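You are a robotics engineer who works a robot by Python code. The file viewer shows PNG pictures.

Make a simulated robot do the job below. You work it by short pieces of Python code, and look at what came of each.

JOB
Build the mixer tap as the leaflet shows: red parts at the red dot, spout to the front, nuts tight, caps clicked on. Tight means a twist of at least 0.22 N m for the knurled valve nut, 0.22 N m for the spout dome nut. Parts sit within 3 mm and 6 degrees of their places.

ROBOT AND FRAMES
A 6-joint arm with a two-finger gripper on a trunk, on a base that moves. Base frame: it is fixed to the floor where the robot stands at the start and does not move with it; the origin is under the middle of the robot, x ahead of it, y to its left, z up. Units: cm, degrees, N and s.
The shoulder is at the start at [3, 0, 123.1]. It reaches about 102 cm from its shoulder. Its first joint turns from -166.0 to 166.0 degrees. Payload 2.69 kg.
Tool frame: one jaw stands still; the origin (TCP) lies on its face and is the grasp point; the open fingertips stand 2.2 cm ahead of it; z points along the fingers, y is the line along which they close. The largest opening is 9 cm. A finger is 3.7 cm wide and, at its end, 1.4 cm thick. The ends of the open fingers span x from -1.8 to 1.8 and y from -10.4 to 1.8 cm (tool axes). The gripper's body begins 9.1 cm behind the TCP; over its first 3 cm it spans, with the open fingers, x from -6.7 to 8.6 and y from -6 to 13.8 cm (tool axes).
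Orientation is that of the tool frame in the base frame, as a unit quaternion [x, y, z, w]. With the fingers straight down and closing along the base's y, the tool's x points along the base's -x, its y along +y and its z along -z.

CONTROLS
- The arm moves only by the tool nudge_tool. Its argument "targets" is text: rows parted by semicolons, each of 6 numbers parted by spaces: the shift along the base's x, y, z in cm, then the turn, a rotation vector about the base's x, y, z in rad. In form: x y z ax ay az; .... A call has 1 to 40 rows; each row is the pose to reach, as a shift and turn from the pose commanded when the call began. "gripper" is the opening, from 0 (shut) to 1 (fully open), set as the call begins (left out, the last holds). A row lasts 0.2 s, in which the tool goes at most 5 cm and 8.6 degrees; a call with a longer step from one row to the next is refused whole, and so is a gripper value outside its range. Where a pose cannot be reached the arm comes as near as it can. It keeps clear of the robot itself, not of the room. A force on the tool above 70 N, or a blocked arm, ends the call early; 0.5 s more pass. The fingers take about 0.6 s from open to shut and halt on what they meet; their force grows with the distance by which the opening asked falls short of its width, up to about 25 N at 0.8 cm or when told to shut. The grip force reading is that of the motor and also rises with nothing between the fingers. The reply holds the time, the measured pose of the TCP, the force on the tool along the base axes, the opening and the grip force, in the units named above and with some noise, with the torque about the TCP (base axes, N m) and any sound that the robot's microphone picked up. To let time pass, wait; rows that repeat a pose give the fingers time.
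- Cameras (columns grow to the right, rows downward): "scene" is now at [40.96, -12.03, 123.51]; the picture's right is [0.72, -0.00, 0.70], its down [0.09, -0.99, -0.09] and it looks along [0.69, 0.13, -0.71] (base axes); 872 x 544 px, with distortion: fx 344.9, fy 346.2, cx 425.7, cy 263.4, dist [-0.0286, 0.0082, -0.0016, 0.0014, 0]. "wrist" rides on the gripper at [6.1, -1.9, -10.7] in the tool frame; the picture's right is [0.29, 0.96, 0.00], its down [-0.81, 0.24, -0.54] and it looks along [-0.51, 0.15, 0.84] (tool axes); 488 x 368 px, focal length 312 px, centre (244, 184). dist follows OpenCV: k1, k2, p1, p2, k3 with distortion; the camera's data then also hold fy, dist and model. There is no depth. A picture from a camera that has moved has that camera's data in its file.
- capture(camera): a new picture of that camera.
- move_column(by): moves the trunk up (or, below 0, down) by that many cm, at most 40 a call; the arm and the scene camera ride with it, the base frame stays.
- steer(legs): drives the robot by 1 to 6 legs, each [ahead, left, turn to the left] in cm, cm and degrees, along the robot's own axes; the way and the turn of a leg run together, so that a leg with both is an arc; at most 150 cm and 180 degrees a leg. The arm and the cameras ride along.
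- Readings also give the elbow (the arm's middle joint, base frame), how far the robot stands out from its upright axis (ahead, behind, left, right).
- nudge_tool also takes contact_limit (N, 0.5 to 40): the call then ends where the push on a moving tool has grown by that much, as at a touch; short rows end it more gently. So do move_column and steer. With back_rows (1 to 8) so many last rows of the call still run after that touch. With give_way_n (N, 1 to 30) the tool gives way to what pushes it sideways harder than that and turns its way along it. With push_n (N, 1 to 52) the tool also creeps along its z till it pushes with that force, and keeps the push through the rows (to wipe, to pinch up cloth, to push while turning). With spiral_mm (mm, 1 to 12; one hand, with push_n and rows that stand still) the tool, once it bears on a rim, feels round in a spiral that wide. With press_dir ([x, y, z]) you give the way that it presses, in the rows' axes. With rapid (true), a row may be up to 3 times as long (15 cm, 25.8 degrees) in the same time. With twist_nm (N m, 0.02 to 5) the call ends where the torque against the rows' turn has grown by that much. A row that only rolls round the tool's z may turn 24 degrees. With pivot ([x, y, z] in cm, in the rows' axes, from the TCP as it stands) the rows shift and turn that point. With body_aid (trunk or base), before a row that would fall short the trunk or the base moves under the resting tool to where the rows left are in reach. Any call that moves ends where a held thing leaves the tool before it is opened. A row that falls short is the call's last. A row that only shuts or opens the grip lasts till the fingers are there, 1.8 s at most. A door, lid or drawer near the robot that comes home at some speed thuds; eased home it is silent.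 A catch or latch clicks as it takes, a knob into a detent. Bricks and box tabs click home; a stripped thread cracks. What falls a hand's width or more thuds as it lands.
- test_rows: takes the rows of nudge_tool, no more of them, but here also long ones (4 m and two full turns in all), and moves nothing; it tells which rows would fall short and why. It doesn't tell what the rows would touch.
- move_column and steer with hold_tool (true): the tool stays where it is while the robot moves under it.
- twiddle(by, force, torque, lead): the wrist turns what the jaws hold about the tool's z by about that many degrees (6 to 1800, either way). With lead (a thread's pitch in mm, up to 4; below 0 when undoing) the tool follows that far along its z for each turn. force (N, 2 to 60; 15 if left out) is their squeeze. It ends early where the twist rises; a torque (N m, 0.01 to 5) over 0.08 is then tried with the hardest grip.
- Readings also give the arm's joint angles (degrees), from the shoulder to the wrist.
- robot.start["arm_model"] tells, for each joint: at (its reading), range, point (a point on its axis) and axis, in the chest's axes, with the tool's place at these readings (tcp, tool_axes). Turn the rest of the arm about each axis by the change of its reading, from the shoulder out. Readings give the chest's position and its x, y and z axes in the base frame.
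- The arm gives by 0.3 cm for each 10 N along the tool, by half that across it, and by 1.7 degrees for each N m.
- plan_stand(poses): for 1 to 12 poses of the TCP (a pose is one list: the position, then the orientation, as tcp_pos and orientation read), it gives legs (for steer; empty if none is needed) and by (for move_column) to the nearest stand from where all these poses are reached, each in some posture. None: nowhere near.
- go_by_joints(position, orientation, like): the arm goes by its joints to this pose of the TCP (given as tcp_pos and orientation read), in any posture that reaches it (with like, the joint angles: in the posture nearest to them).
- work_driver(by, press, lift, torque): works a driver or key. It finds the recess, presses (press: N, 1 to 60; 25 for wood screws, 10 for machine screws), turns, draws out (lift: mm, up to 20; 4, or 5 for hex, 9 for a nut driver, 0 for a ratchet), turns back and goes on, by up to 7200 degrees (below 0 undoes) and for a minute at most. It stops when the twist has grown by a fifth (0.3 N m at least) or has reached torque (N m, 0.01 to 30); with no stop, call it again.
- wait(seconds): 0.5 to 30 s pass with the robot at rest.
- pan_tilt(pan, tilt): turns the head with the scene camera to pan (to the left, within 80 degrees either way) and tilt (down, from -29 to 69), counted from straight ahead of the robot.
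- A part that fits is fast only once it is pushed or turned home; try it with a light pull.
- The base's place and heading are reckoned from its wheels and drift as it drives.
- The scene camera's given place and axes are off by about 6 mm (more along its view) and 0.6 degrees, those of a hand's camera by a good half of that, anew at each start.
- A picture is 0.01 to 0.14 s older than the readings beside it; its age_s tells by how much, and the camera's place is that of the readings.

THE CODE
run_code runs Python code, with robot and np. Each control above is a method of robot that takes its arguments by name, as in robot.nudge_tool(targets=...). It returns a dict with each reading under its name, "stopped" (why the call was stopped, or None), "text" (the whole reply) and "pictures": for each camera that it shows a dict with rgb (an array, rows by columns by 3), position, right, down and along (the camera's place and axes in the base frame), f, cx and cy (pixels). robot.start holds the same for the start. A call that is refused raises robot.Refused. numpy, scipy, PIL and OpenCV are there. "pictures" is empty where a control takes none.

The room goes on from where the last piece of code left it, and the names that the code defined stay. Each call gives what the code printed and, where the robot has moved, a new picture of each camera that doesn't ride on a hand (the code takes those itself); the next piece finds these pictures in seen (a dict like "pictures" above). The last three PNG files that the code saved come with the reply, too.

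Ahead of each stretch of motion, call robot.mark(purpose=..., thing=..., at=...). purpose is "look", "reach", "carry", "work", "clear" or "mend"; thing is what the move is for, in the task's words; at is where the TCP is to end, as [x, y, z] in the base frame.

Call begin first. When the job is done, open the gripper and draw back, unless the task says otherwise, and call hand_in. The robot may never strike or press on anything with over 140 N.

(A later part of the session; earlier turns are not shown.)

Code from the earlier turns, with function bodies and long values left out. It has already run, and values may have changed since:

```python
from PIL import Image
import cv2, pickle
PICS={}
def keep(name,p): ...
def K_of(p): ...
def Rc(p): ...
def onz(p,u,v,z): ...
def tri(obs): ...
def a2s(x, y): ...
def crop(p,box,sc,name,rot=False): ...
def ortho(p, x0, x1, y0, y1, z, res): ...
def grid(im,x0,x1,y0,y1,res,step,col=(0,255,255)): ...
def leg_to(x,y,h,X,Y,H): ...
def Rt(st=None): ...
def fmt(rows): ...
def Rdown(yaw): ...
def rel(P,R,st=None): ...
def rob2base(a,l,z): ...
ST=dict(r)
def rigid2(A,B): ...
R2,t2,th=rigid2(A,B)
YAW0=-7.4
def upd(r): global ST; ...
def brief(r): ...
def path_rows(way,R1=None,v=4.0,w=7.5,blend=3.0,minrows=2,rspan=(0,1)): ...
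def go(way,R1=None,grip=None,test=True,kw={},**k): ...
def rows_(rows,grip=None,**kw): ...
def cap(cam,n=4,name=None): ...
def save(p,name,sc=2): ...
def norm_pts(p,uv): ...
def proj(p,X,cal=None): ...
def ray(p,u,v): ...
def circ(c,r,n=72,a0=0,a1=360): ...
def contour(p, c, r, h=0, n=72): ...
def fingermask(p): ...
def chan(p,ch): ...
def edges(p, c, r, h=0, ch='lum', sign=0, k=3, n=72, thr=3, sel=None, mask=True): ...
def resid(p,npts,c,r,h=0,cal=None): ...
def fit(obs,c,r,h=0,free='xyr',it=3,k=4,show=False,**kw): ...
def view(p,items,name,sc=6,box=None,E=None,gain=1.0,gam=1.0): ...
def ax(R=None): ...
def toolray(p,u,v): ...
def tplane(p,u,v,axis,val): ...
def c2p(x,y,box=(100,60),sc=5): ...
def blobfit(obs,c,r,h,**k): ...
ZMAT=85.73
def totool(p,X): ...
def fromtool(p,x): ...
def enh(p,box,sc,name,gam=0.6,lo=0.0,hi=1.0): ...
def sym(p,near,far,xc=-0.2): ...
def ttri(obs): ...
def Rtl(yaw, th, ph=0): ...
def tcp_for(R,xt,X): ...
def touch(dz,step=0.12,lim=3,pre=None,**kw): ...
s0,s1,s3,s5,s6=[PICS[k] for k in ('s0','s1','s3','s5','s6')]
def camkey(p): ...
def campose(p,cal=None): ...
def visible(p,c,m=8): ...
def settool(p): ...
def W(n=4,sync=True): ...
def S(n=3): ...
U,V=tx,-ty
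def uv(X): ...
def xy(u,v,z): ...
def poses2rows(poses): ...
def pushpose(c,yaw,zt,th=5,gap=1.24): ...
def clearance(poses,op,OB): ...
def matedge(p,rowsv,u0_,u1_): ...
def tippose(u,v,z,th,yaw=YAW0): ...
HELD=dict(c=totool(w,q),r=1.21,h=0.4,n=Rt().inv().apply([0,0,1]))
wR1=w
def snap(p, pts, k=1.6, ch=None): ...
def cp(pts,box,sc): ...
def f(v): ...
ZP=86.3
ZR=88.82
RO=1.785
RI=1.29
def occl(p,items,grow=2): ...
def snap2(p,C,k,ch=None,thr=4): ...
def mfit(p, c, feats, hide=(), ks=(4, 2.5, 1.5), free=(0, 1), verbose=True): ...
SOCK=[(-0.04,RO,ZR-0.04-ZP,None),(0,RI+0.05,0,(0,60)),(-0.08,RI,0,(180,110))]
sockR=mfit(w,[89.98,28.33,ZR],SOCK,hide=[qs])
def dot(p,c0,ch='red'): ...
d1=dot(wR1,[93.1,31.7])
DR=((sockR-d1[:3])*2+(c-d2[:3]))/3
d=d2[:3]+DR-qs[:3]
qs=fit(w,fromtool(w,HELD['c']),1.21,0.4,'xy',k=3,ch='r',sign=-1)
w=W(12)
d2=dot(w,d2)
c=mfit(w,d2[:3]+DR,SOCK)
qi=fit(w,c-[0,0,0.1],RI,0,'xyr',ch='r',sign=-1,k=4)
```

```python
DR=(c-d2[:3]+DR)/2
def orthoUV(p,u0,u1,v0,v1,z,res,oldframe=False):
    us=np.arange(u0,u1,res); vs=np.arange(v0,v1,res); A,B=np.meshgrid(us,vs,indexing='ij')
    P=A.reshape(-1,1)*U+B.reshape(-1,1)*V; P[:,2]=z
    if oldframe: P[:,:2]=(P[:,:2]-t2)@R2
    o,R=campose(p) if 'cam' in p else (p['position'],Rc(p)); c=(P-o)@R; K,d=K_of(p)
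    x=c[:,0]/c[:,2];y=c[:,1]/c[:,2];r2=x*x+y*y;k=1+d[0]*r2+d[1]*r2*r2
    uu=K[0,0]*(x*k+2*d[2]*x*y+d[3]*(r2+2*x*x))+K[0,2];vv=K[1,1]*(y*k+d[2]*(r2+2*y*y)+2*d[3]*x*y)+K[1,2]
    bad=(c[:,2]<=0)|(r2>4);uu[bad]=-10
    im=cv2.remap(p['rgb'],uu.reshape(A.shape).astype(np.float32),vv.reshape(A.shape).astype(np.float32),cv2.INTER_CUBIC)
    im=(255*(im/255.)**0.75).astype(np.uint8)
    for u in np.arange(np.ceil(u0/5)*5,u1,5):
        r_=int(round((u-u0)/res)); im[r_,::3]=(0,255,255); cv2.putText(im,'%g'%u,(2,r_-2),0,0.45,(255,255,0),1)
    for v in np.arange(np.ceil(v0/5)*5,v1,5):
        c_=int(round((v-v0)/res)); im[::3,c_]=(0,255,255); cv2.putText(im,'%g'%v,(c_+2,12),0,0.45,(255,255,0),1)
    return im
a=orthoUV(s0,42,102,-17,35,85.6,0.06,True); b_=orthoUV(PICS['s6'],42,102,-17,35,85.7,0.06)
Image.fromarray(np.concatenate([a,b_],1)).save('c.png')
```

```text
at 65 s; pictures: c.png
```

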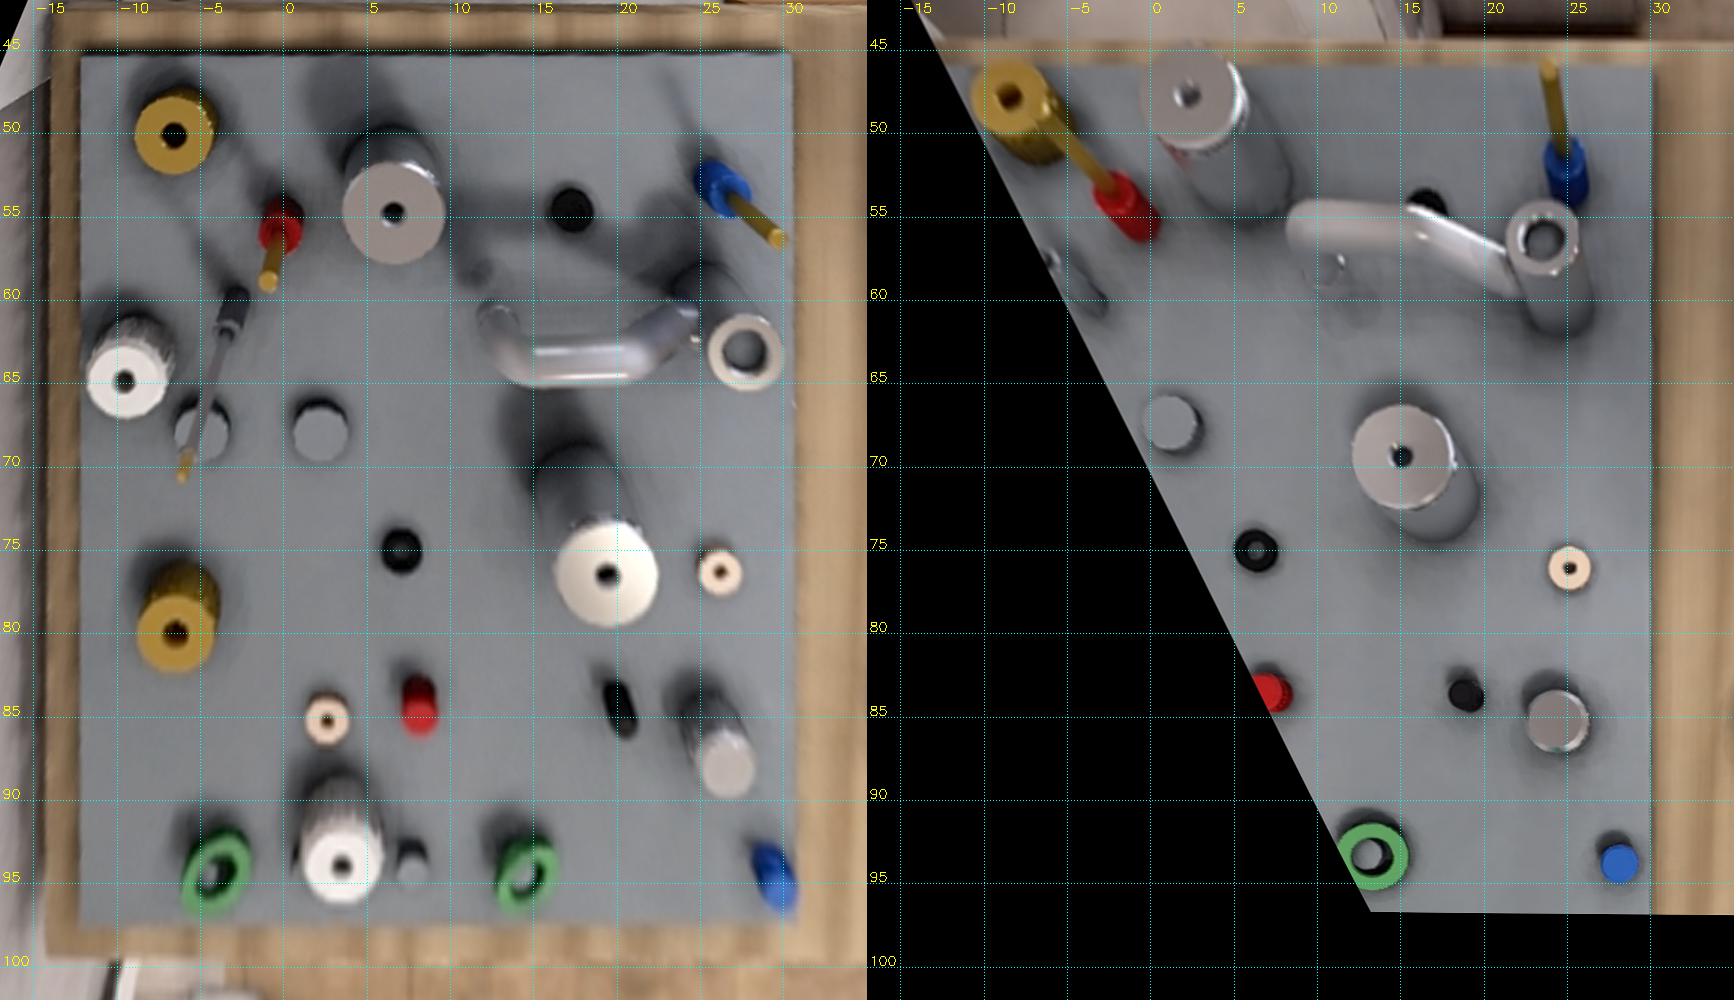

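```python
pickle.dump(PICS,open('pics.pkl','wb'))
def tipat(u,v,z,R): return tcp_for(R,[0,0,2.2],xy(u,v,z))
R1=Rtl(YAW0,9.5)
P0=np.array(ST['tcp_pos'])
robot.mark(purpose='reach',thing='second black seal',at=list(tipat(54.7,15.5,ZMAT,R1)))
go([P0+[0,0,3],tipat(76,24,95,R1),tipat(54.6,15.5,95,R1),tipat(54.6,15.5,89.0,R1)],R1,grip=2.9,v=4,blend=4)
w=W(); s=S(); save(w,'d.png')
```

```text
t 68.9 tcp [56.21, 8.48, 90.99] yaw -7.5 zax [-1.2 -9.5] F [-0.7, 0.7, 0.3] M [0.0, 0.03, 0.01] open 2.86 gf 0.1 j7 -7.6 stop None {"joints allow a turn about the tool's z of": [180.0, -160.0]}
at 69 s; pictures: scene, d.png
```

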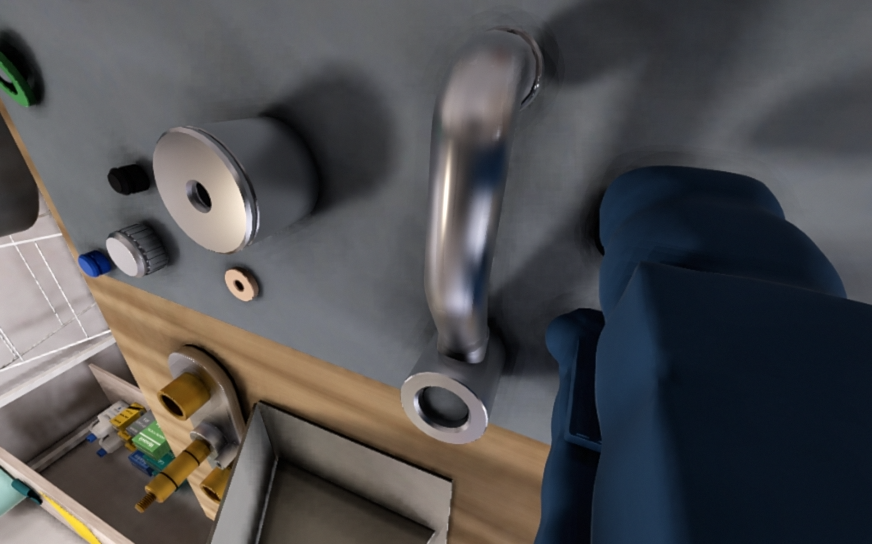

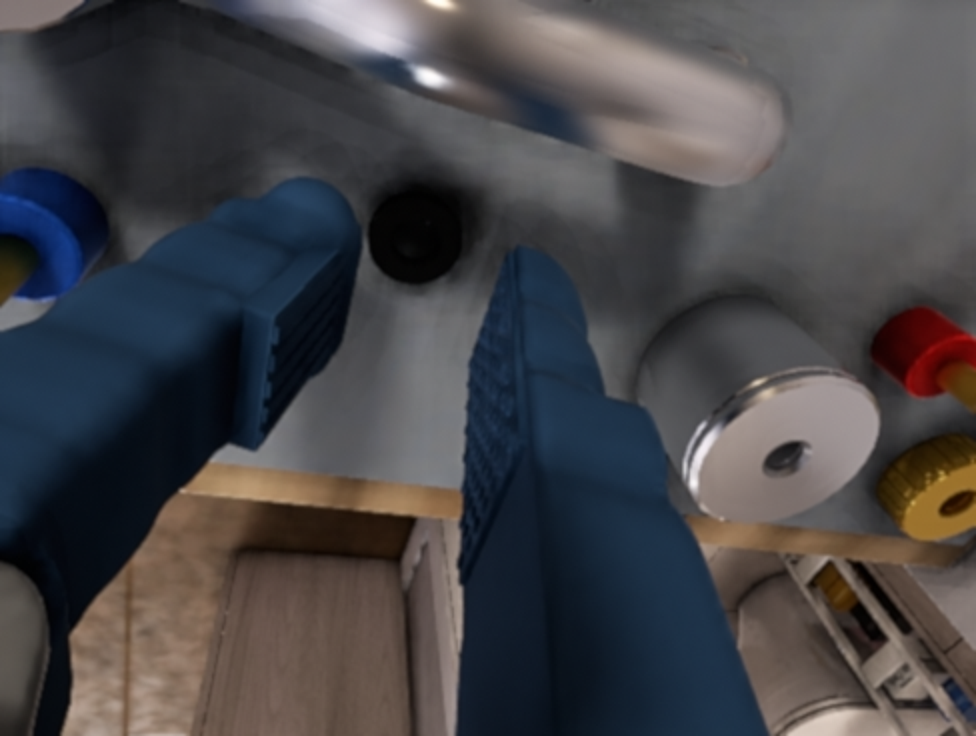

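```python
w=W(10)
q=fit(w,onz(w,207.5,117,85.95)+[0,0,0.18],1.21,0.4,'xyr',k=5,ch='lum',sign=-1); print(q,uv(q),totool(w,q),fit.rms,'tip',uv(fromtool(w,[0,0,2.2])))
view(w,[q],'c.png',10,box=(160,70,260,170),gam=0.5,gain=1.6);
```

```text
[56.514  9.696 86.13   1.224  0.4  ] [54.794 16.894 86.13 ] [ 0.116 -2.003  4.76 ] 0.1366292234747174 tip [54.675 15.343 88.986]
at 69 s; pictures: c.png
```

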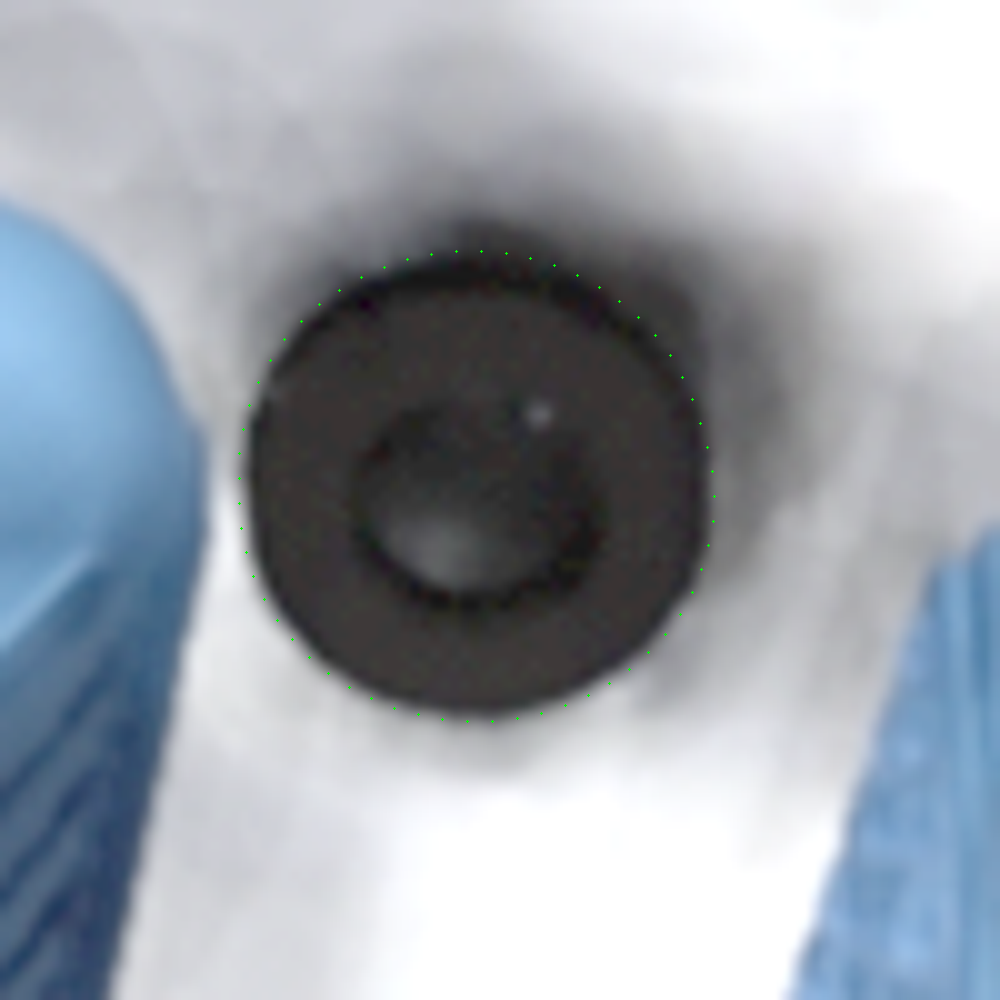

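```python
u0,v0,_=uv(q); sealA=q.copy()
d=tipat(u0,v0-1.42,86.35,R1)-ST['tcp_pos']
rows_([d*0.35+[d[0]*0.4,d[1]*0.4,0],d*0.8+[d[0]*0.2,d[1]*0.2,0],d])
r=touch(0.9,0.08,3)
w=W()
q=fit(w,sealA[:3],1.21,0.4,'xyr',k=5,ch='lum',sign=-1); print(uv(q),q[3],totool(w,q),fit.rms,'tip',uv(fromtool(w,[0,0,2.2])))
view(w,[q],'d.png',5,box=(100,60,340,300),gam=0.6);
```

```text
t 70.0 tcp [56.48, 8.63, 88.54] yaw -7.5 zax [-1.2 -9.5] F [0.0, -0.1, 0.3] M [0.02, 0.0, 0.0] open 2.86 gf 0.1 j7 -8.0 stop None {"joints allow a turn about the tool's z of": [180.0, -160.0]}
t 72.4 tcp [56.31, 8.67, 88.09] yaw -7.6 zax [-1.2 -9.4] F [0.6, -0.1, 2.0] M [0.06, 0.02, -0.01] open 2.82 gf 0.0 j7 -7.9 stop stopped in row 9: the force on the tool changed by as much as was asked; the commanded pose now lies on the row's line, as far along as the tool got {"joints allow a turn about the tool's z of": [180.0, -160.0], 'stopped in row 9': "the force on the tool changed by as much as was asked; the commanded pose now lies on the row's line, as far along as the tool got"}
[54.815 16.985 86.13 ] 1.2532744943581218 [ 0.036 -1.325  1.799] 0.07183278325994916 tip [54.778 15.612 85.952]
at 72 s; pictures: scene, d.png
```

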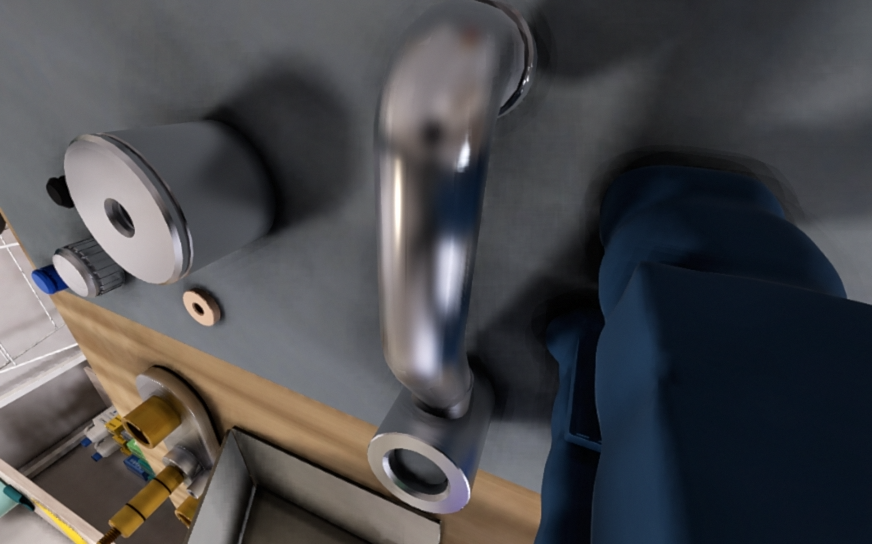

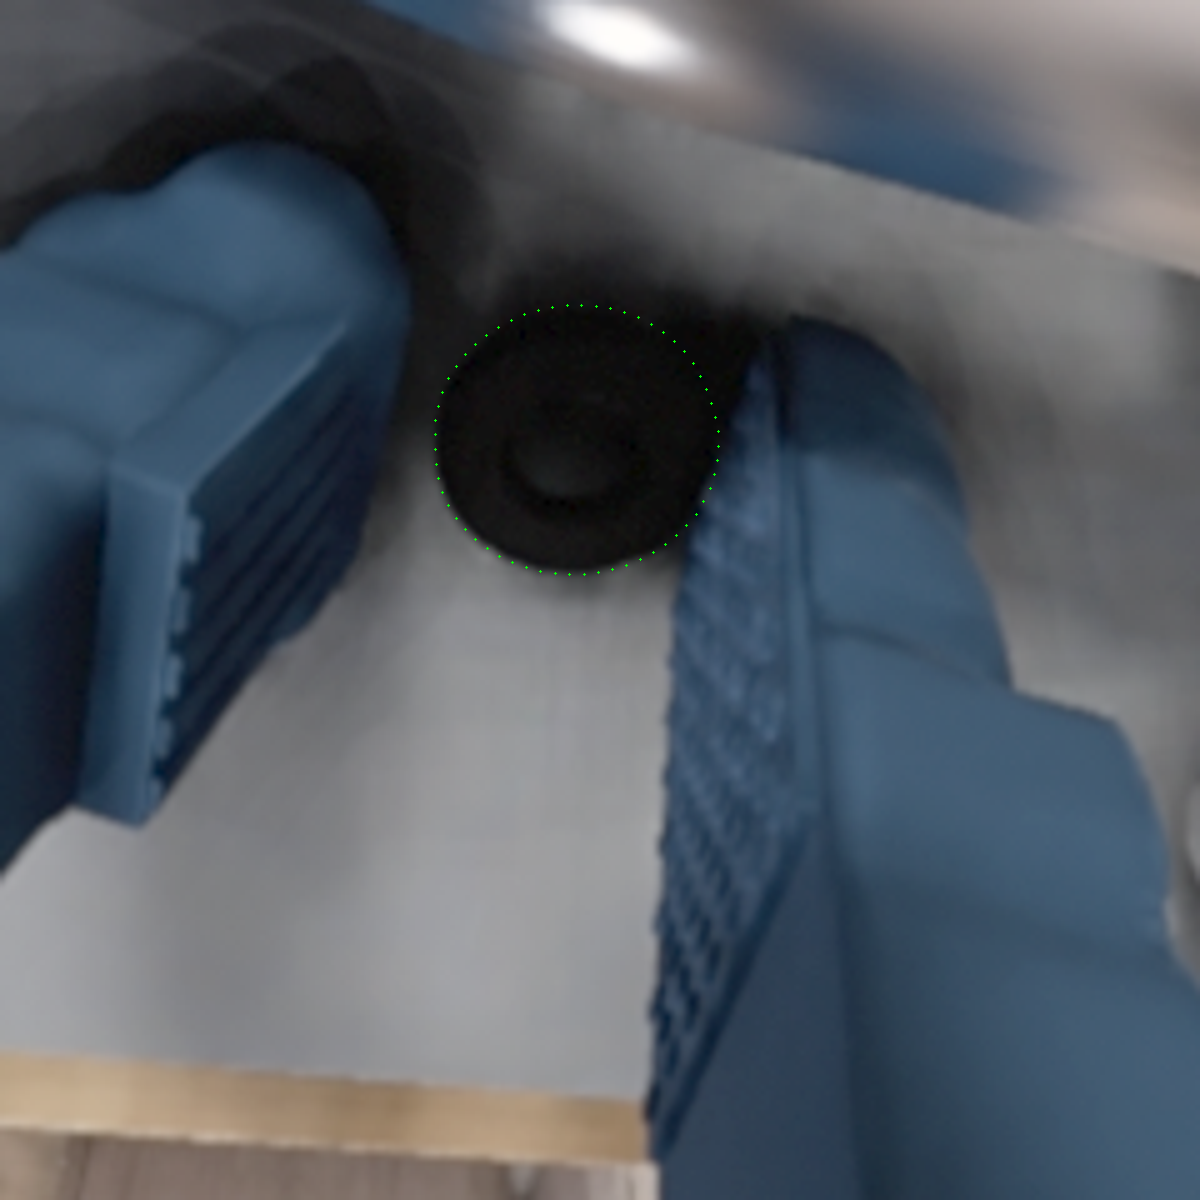

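```python
r=rows_([[0,0,-0.2],[0,0,-0.33]])
r=rows_([[0,0,0]]*3,grip=1.95)
w=W()
q=fit(w,sealA[:3],1.21,0.4,'xy',k=5,ch='lum',sign=-1); print(uv(q),q[3],totool(w,q),fit.rms,'tip',uv(fromtool(w,[0,0,2.2])))
view(w,[q],'d.png',5,box=(100,60,340,300),gam=0.5);
```

```text
t 72.9 tcp [56.32, 8.68, 88.07] yaw -7.6 zax [-1.3 -9.2] F [-0.4, 1.2, 6.7] M [0.22, -0.05, -0.02] open 2.82 gf 0.1 j7 -7.8 stop None {"joints allow a turn about the tool's z of": [180.0, -160.0]}
t 74.2 tcp [56.41, 8.79, 87.94] yaw -7.6 zax [-1.2 -9.2] F [2.3, 0.8, 5.3] M [0.04, -0.04, -0.03] open 2.21 gf 7.2 j7 -7.7 stop None {'mean force': [1.29, 1.06, 6.17], "joints allow a turn about the tool's z of": [180.0, -160.0]}
[54.655 16.762 86.13 ] 1.21 [-0.072 -1.279  1.716] 0.19669739422150775 tip [54.724 15.421 85.859]
at 74 s; pictures: scene, d.png
```

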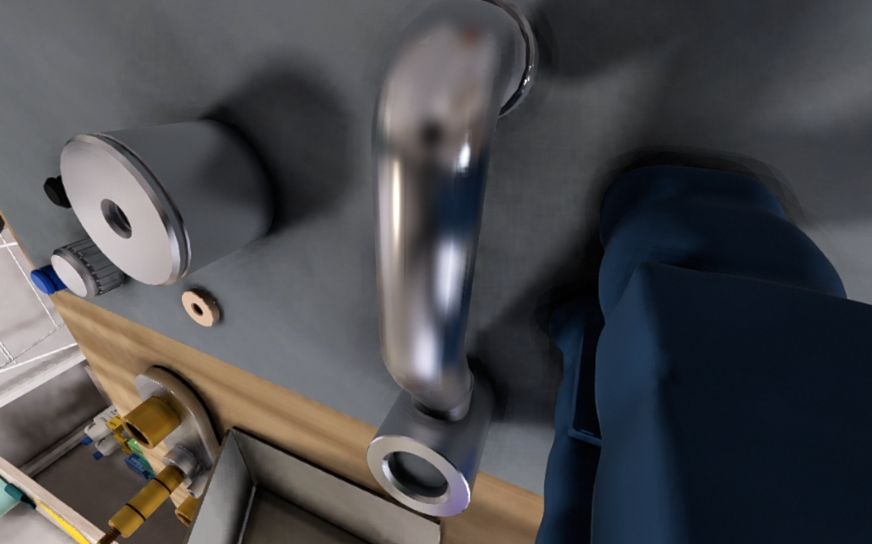

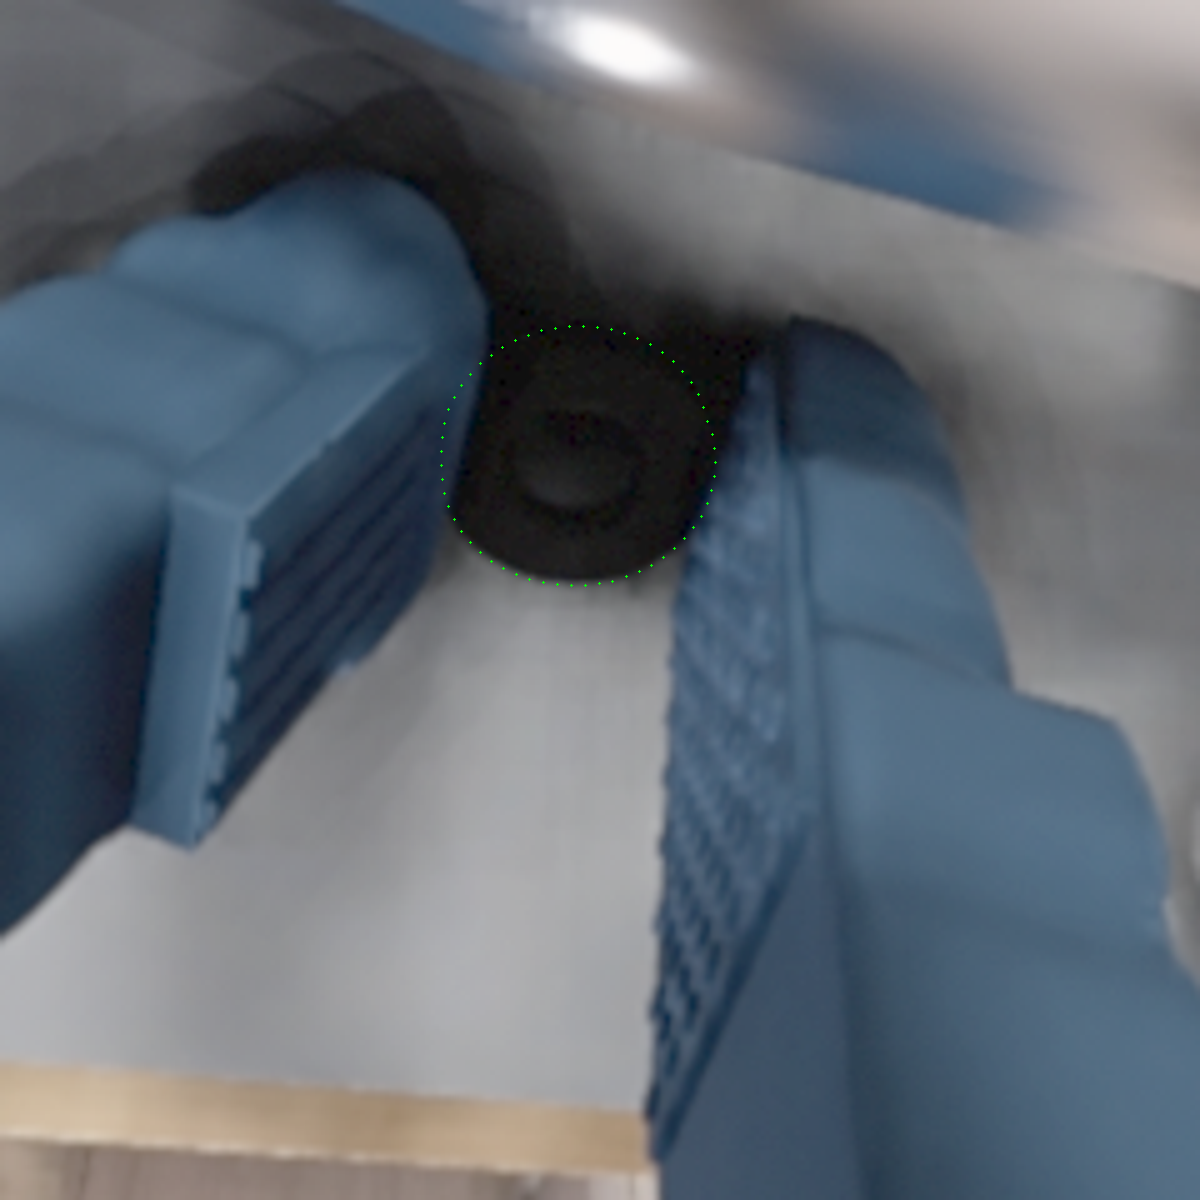

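```python
wg=w; cg=totool(w,q)
robot.mark(purpose='carry',thing='second black seal',at=list(np.array(ST['tcp_pos'])+[0,0,1.0]))
r=rows_([[0,0,z] for z in (0.15,0.3,0.45,0.65,0.9,1.15,1.35)])
w=W(8)
q=fit(w,fromtool(w,cg),1.21,0.4,'xy',k=4,ch='lum',sign=-1); print(totool(w,q),cg,fit.rms)
view(w,[q],'d.png',5,box=(100,60,340,300),gam=0.5);
```

```text
t 76.1 tcp [56.38, 8.49, 89.13] yaw -7.6 zax [-1.2 -9.3] F [-0.5, -0.9, 0.3] M [-0.02, -0.01, -0.02] open 2.25 gf 7.4 j7 -7.8 stop None {"joints allow a turn about the tool's z of": [180.0, -160.0]}
[-0.046 -1.263  1.719] [-0.072 -1.279  1.716] 0.5799774013569046
at 76 s; pictures: scene, d.png
```

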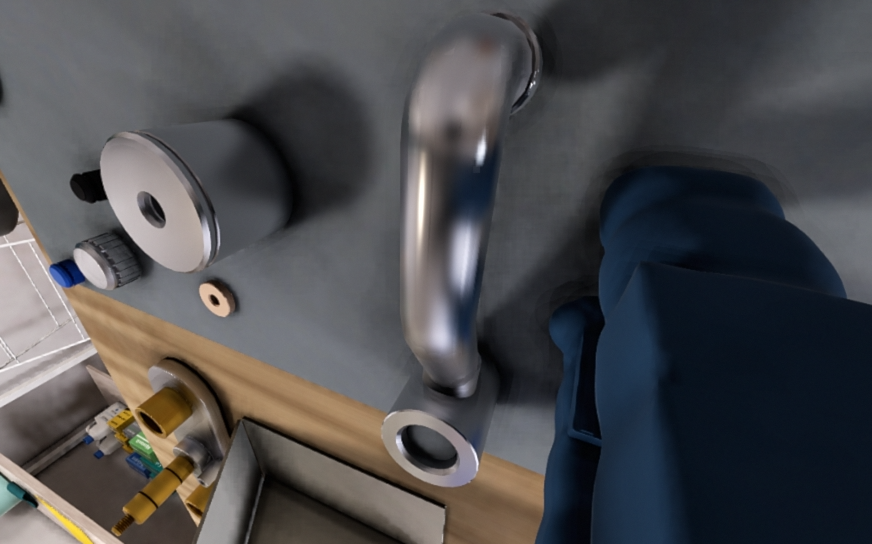

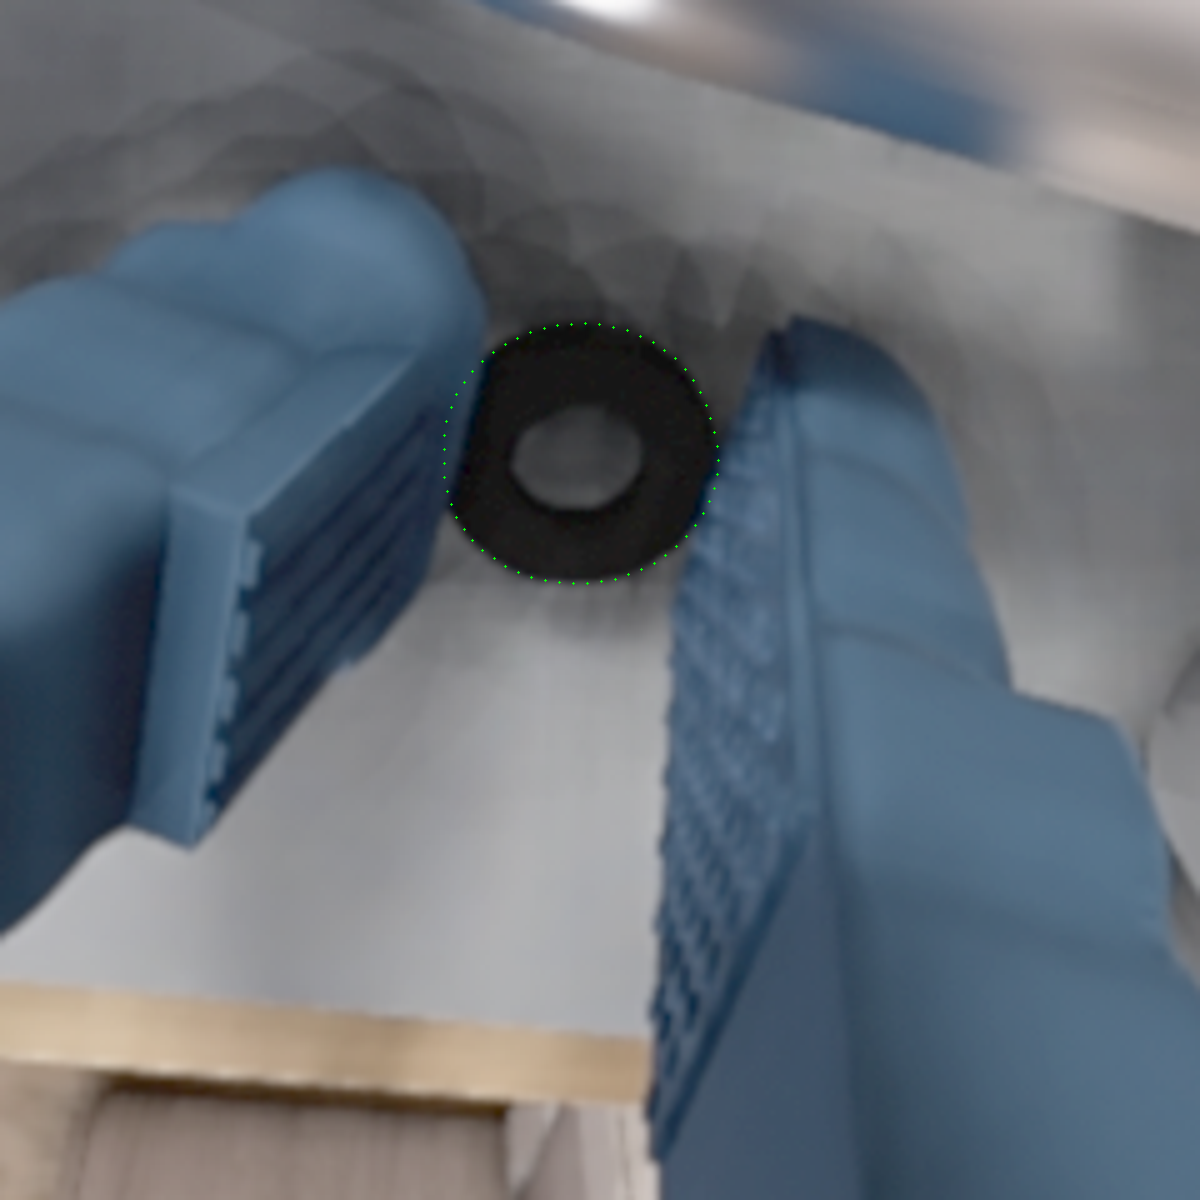

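```python
def inhand(p,c,r,h,**k):
    q=fit(p,fromtool(p,c),r,h,'xy',**k); return q,totool(p,q)
o,wv=toolray(w,*proj(w,q[:3])[0]); cH=o+wv*(1.61-o[2])/wv[2]
q,cH=inhand(w,cH,1.21,0.4,k=3,ch='lum',sign=-1); print(cH,fit.rms)
sockB=np.array([92.8,43.55,ZR])
R1=Rtl(YAW0-3,9.3)
P=tcp_for(R1,cH,sockB+[0,0,2.4])
P0=np.array(ST['tcp_pos'])
robot.mark(purpose='carry',thing='second black seal',at=list(P-[0,0,2]))
go([P0+[0,0,8.5],tipat(80,27,96,R1),tipat(88,46,96.2,R1),P+[0,0,4.5],P],R1,v=3.6,blend=4)
w=W(6); s=S(); save(w,'d.png')
```

```text
[ 0.013 -1.288  1.607] 0.25164190481584725
t 81.6 tcp [92.47, 42.68, 92.96] yaw -10.0 zax [-1.4 -9.4] F [-0.2, 0.9, 0.3] M [0.04, 0.0, 0.01] open 2.25 gf 6.8 j7 -49.9 stop None {"joints allow a turn about the tool's z of": [220.0, -120.0]}
at 82 s; pictures: scene, d.png
```

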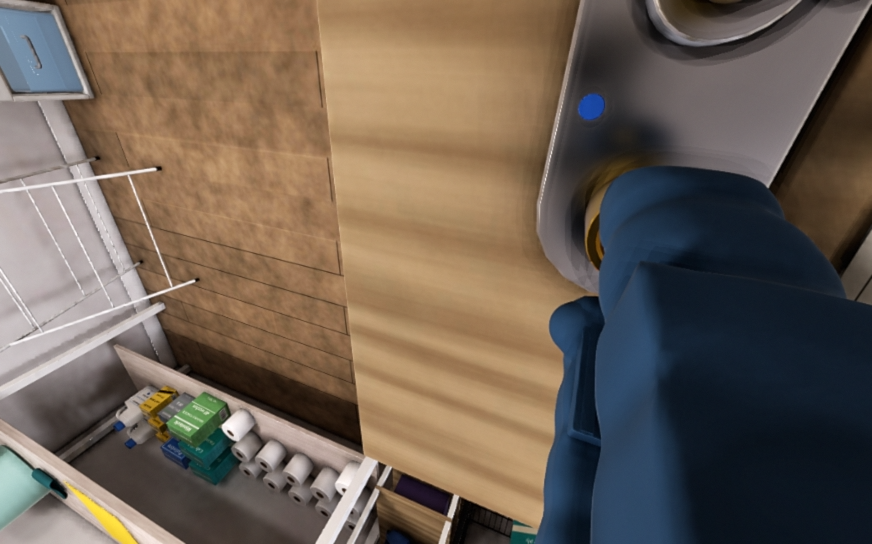

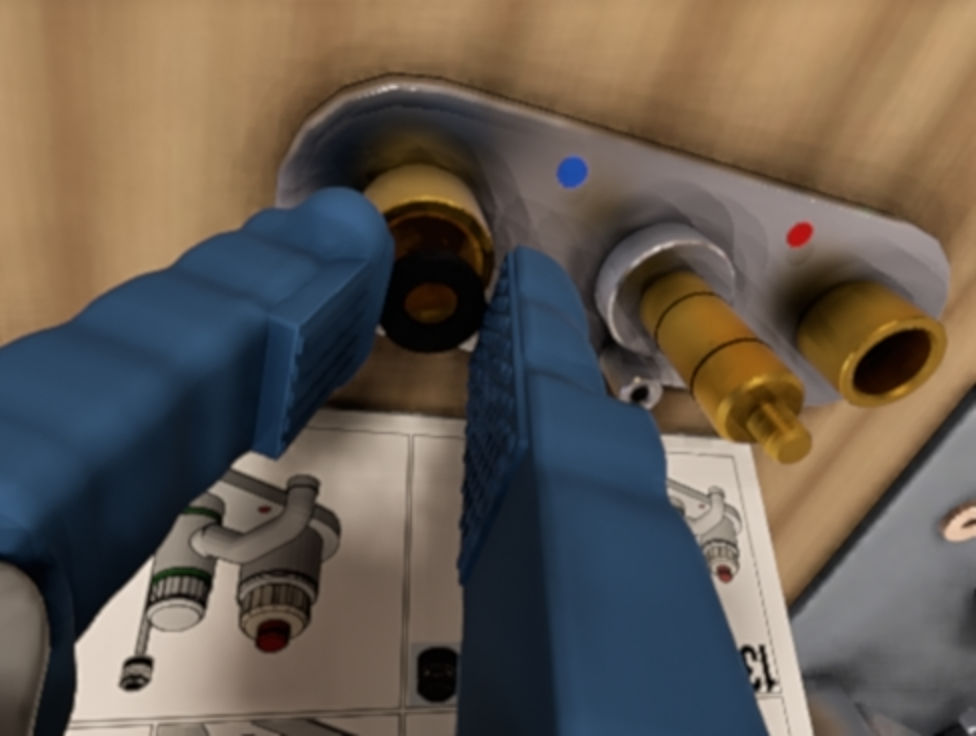

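```python
w=W(10); wT=w
qs,cH2=inhand(w,cH,1.21,0.4,k=3,ch='r',sign=-1); print('seal',qs,cH2,fit.rms,fit.n)
db=dot(w,onz(w,285.5,85.5,ZP),'blue'); dr=dot(w,onz(w,399.5,117,ZP)); print('dots',db,dr,np.linalg.norm(db[:2]-dr[:2]))
cR=mfit(w,dr[:3]+DR,SOCK); print('R-dot',cR-dr[:3],DR)
e=(db[:3]-dr[:3])/np.linalg.norm(db[:3]-dr[:3]); f_=np.array([e[1],-e[0],0]); print('axis',e,np.degrees(np.arctan2(e[1],e[0])),'DR along,front',DR@e,DR@f_)
DB=DR-2*(DR@e)*e
cB=mfit(w,db[:3]+DB,SOCK,hide=[qs]); print('B-dot',cB-db[:3],DB,'spacing',np.linalg.norm(cB-cR))
cP=(cB+cR)/2
enh(w,(280,100,420,245),8,'c.png',0.7);
view(w,[[*cB,RO,0],[*cB,RI,0],[*cB[:2],ZP,RO,0],qs],'d.png',8,box=(160,70,280,190),gam=0.6,E=mfit.E);
for nm,(a,b_) in {'stud top':(394.5,222.5)}.items():
    o,wv=ray(w,a,b_); t=((cP[:2]-o[:2])@wv[:2])/(wv[:2]@wv[:2]); print(nm,o+t*wv,cP)
```

```text
seal [92.741 43.685 91.161  1.21   0.4  ] [ 0.012 -1.306  1.604] 0.176671102667083 39
dots [94.497 39.448 86.3    0.434  0.   ] [93.073 31.597 86.3    0.41   0.   ] 7.978558760398708
mfit [89.842 28.329 88.82 ] n [83, 30, 51] med 0.32
R-dot [-3.231 -3.268  2.52 ] [-3.234 -3.251  2.52 ]
axis [0.178 0.984 0.   ] 79.7190032227482 DR along,front -3.7762461668965694 -2.602197711220257
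mfit [92.598 43.635 88.82 ] n [31, 20, 6] med 0.24
B-dot [-1.899  4.187  2.52 ] [-1.886  4.18   2.52 ] spacing 15.55180230852264
stud top [91.203 35.997 94.153] [91.22  35.982 88.82 ]
at 82 s; pictures: c.png, d.png
```

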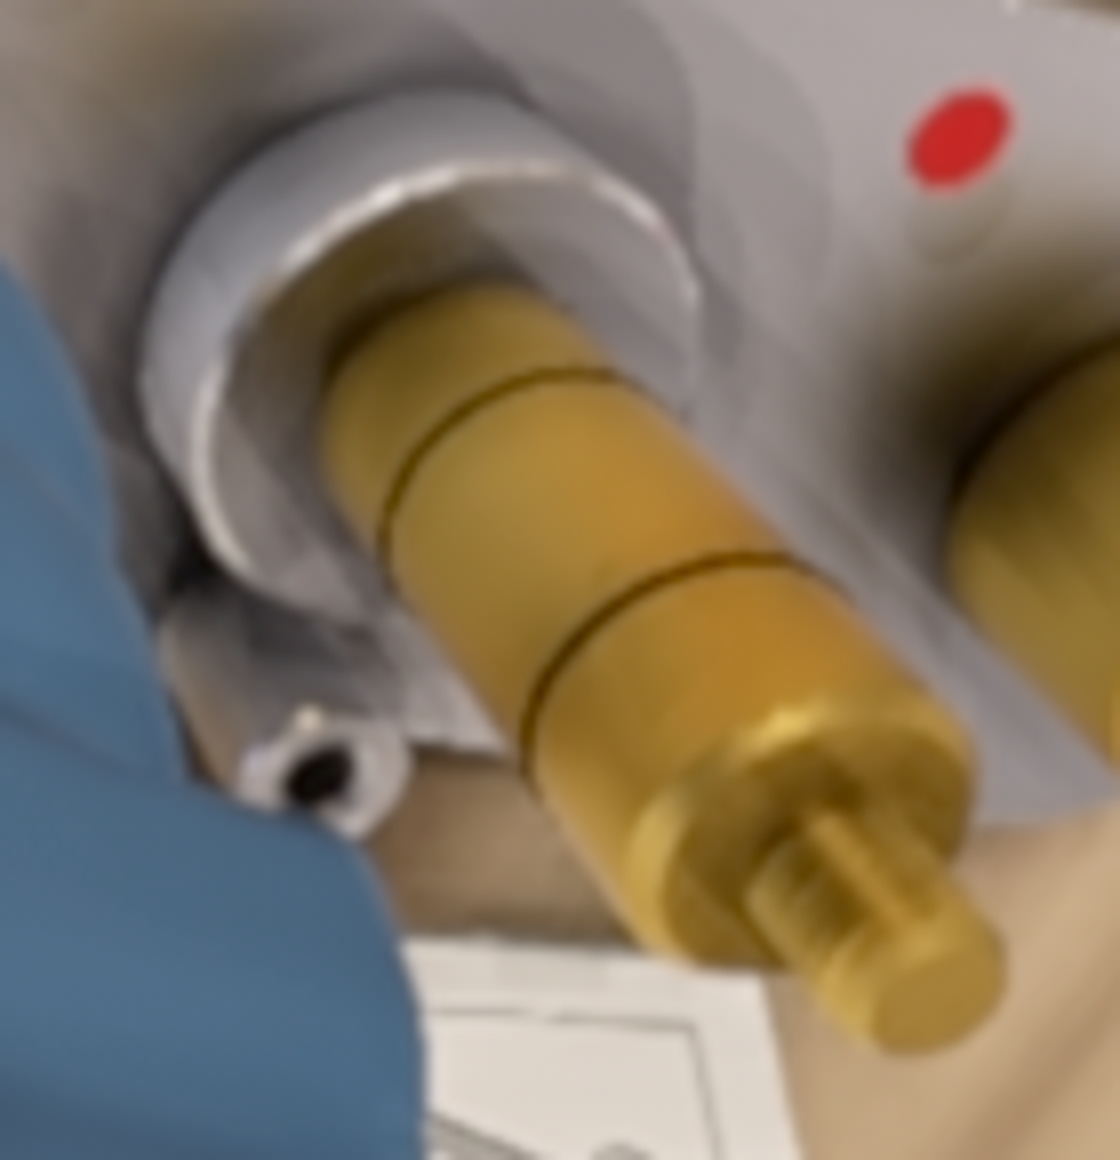

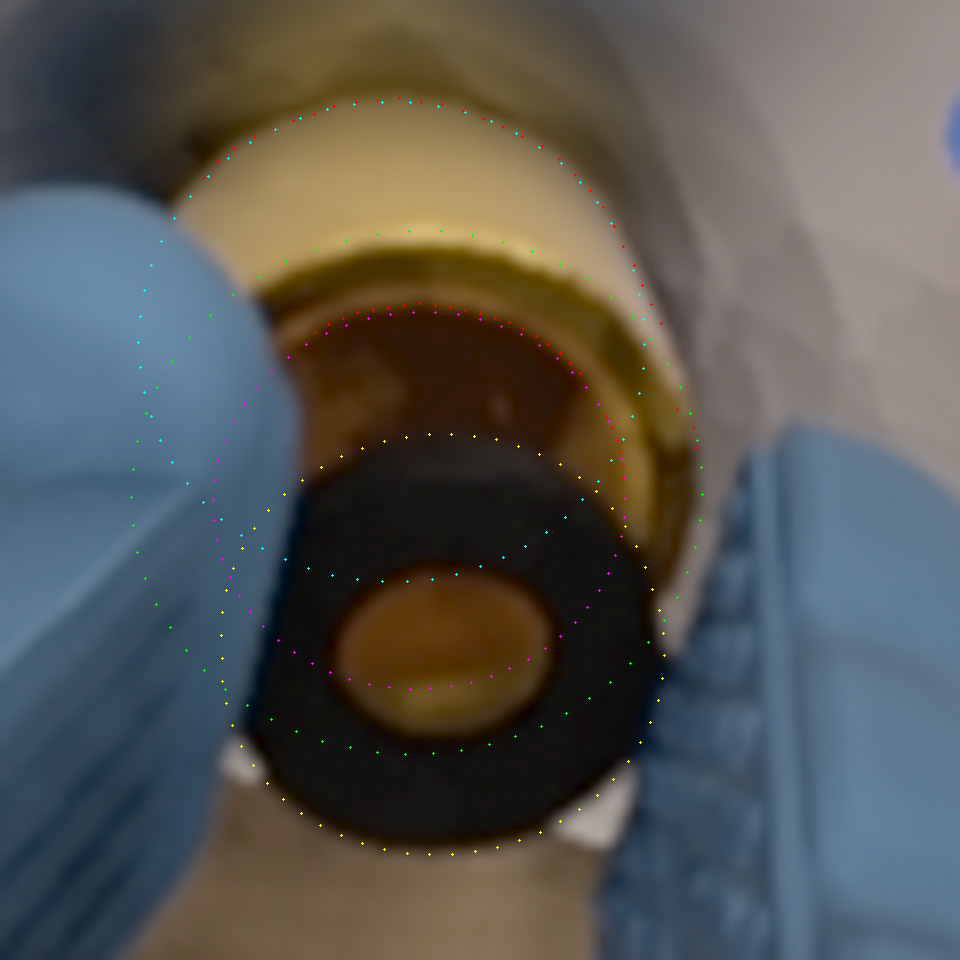

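```python
TAP=dict(dr=dr[:3].copy(),db=db[:3].copy(),R=cR.copy(),B=cB.copy(),P=cP.copy(),e=e.copy(),f=f_.copy())
def tapfix(p,which=('dr','db'),verbose=True):
    # shift of the tap (xy) as seen in this picture, from the dots
    sh=[]
    for k in which:
        if not visible(p,TAP[k],12): continue
        try: q=dot(p,TAP[k],'red' if k=='dr' else 'blue')
        except Exception: continue
        if fit.n>=60 and fit.rms<0.2 and 0.37<q[3]<0.49: sh.append((k,q[:3]-TAP[k]))
    if verbose: print('dots',[(k,s_[:2].round(3)) for k,s_ in sh])
    return dict(sh)
def sock(p,side,hide=()):
    sh=tapfix(p); k='dr' if side=='R' else 'db'
    s_=sh.get(k,np.mean(list(sh.values()),0) if sh else np.zeros(3))
    c1=TAP[side]+s_; c2=mfit(p,c1,SOCK,hide=hide,ks=(2.5,1.5) if sh else (4,2.5,1.5),verbose=False); print('sock by dot',c1,'by edges',c2)
    return (c1+c2)/2 if sh else c2
d=cB+[0,0,0.95]-qs[:3]; cH=(cH+cH2)/2
rows_([d*0.4+[d[0]*0.3,d[1]*0.3,0],d*0.85,d])
w=W(5); qs=np.r_[fromtool(w,cH),1.21,0.4]; c=sock(w,'B',[qs]); d=c-qs[:3]; print(d)
r=touch(0.8,0.08,2.5,pre=[[d[0],d[1],-0.1]])
w=W(6); qs,c2=inhand(w,cH,1.21,0.4,k=3,ch='r',sign=-1); print(c2,cH,fit.n); qs[:3]=fromtool(w,cH); c=sock(w,'B',[qs]); print('offset',c-qs[:3],'tip',fromtool(w,[0,0,2.2]))
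view(w,[[*c,RO,0],[*c,RI,0],[*c[:2],ZP,RO,0],qs],'d.png',8,box=(160,70,280,190),gam=0.6);
```

```text
t 82.4 tcp [92.4, 42.59, 91.55] yaw -10.0 zax [-1.4 -9.4] F [0.0, 0.0, 0.0] M [0.0, 0.0, 0.03] open 2.25 gf 6.5 j7 -50.1 stop None {"joints allow a turn about the tool's z of": [220.0, -120.0]}
dots [('dr', array([-0.044,  0.048])), ('db', array([-0.043,  0.056]))]
sock by dot [92.556 43.691 88.82 ] by edges [92.56  43.679 88.82 ]
[-0.034 -0.005 -0.958]
t 84.3 tcp [92.45, 42.67, 91.19] yaw -10.0 zax [-1.5 -9.4] F [-0.1, -0.7, 1.7] M [-0.01, 0.0, 0.02] open 2.25 gf 6.6 j7 -50.3 stop stopped in row 7: the force on the tool changed by as much as was asked; the commanded pose now lies on the row's line, as far along as the tool got {"joints allow a turn about the tool's z of": [220.0, -120.0], 'stopped in row 7': "the force on the tool changed by as much as was asked; the commanded pose now lies on the row's line, as far along as the tool got"}
[ 0.004 -1.296  1.605] [ 0.013 -1.297  1.605] 39
dots [('dr', array([0.113, 0.062])), ('db', array([0.104, 0.019]))]
sock by dot [92.702 43.653 88.82 ] by edges [92.733 43.618 88.82 ]
offset [-0.002  0.032 -0.498] tip [92.467 42.251 88.942]
at 84 s; pictures: scene, d.png
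```

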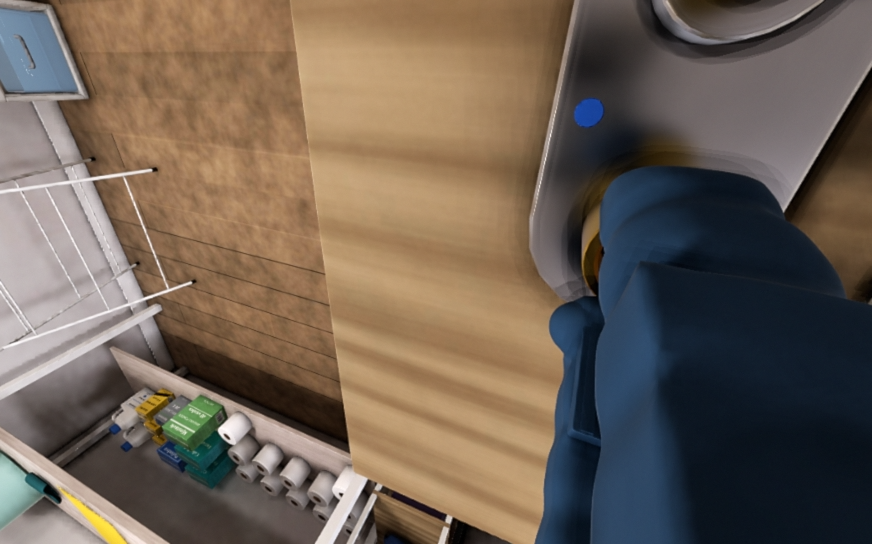

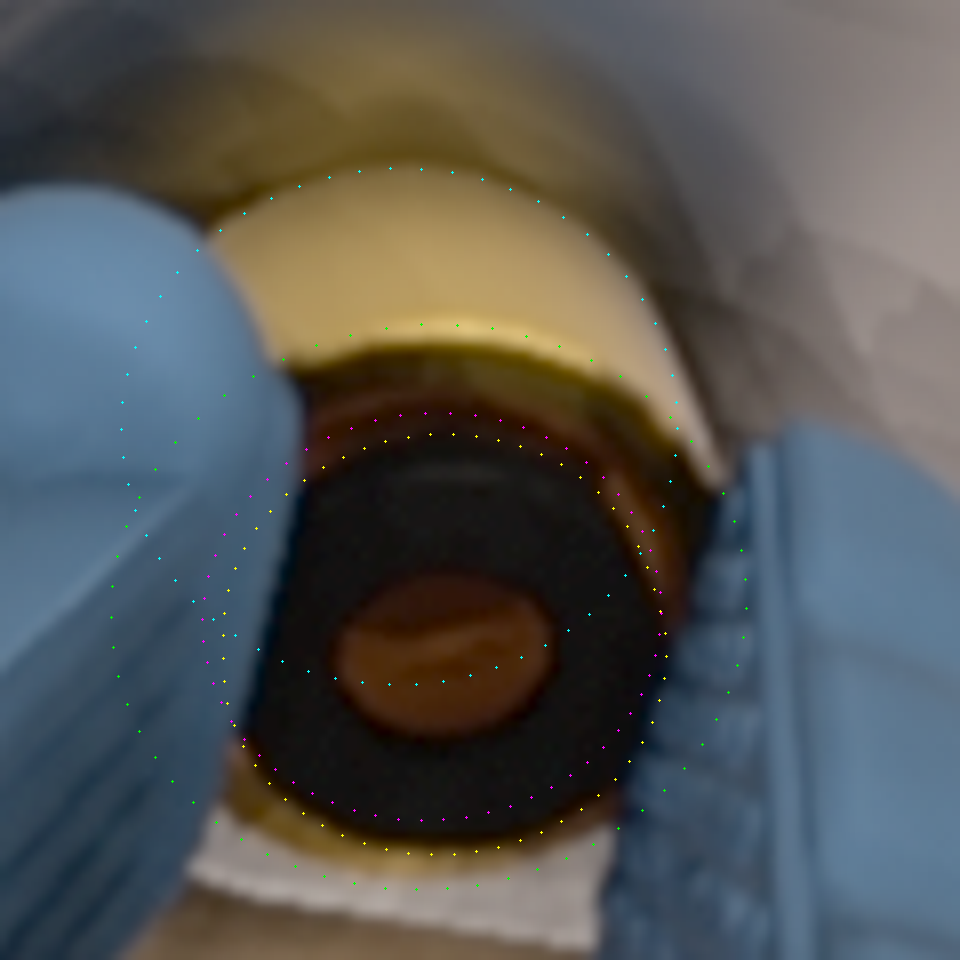

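```python
def tapfeats(which):
    F=[]
    for k in which:
        off=tuple((TAP[k]-TAP['P'])[:2])
        if k in 'RB' : F+=[f+(off,) for f in SOCK]
        if k in('dr','db'): F.append((ZP-ZR,0.425,0,None,off))
    return F
def tapz(p,hide=(),which=('dr','db','R','B'),free=(0,1,2)):
    sh=tapfix(p,verbose=False); s_=np.mean(list(sh.values()),0) if sh else np.zeros(3)
    return mfit(p,TAP['P']+s_,tapfeats(which),hide=hide,ks=(2.5,1.5,1.5),free=free)-TAP['P']
print(tapz(wT,[np.r_[fromtool(wT,cH),1.21,0.4]]))
sh=tapz(w,[qs]); print(sh,'offset',TAP['B']+sh-qs[:3])
```

```text
mfit [91.222 35.991 88.822] n [90, 90, 83, 30, 51, 31, 20, 6] med 0.23
[0.001 0.01  0.002]
mfit [91.297 35.973 88.726] n [90, 90, 69, 30, 39, 38, 12] med 0.26
[ 0.077 -0.008 -0.094] offset [-0.045  0.022 -0.591]
at 84 s; pictures: none, as the robot has not moved
```

```python
# rescale the tap model by the touch (rim was 1.3 % nearer than assumed)
o,_=campose(wT); k=0.987
for n in ('dr','db','R','B','P'): TAP[n]=o+(TAP[n]-o)*k
ZR=TAP['R'][2]; ZP=TAP['dr'][2]; RO*=k; RI*=k
SOCK=[(-0.04,RO,ZR-0.04-ZP,None),(0,RI+0.05,0,(0,60)),(-0.08,RI,0,(180,110))]
print(TAP,ZR,ZP,RO,RI)
robot.mark(purpose='clear',thing='second black seal',at=ST['tcp_pos'])
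r=rows_([[0,0,0]]*2,grip=2.9)
w=W(12); sh=tapz(w); c=TAP['B']+sh; print(sh,'tip',fromtool(w,[0,0,2.2]))
view(w,[[*c[:2],c[2]-0.1,RI,0],[*c[:2],c[2]-1.85,1.21,0],[*c[:2],c[2]-1.85,0.6,0]],'c.png',8,box=(160,70,280,190),gam=0.45,gain=2.0);
```

```text
{'dr': array([93.155, 31.773, 86.52 ]), 'db': array([94.56 , 39.521, 86.52 ]), 'R': array([89.966, 28.547, 89.007]), 'B': array([92.686, 43.654, 89.007]), 'P': array([91.326, 36.101, 89.007]), 'e': array([0.178, 0.984, 0.   ]), 'f': array([ 0.984, -0.178,  0.   ])} 89.0072139288116 86.5199739288116 1.761795 1.27323
t 85.1 tcp [92.45, 42.66, 91.19] yaw -10.6 zax [-1.4 -9.3] F [0.4, -0.8, 2.3] M [0.02, 0.03, 0.02] open 2.93 gf 0.0 j7 -49.9 stop None {'mean force': [-0.04, -0.33, 1.65], "joints allow a turn about the tool's z of": [220.0, -120.0]}
mfit [91.34  36.145 89.047] n [90, 90, 68, 30, 39, 50, 30, 39] med 0.3
[0.014 0.044 0.04 ] tip [92.404 42.307 89.101]
at 85 s; pictures: scene, c.png
```

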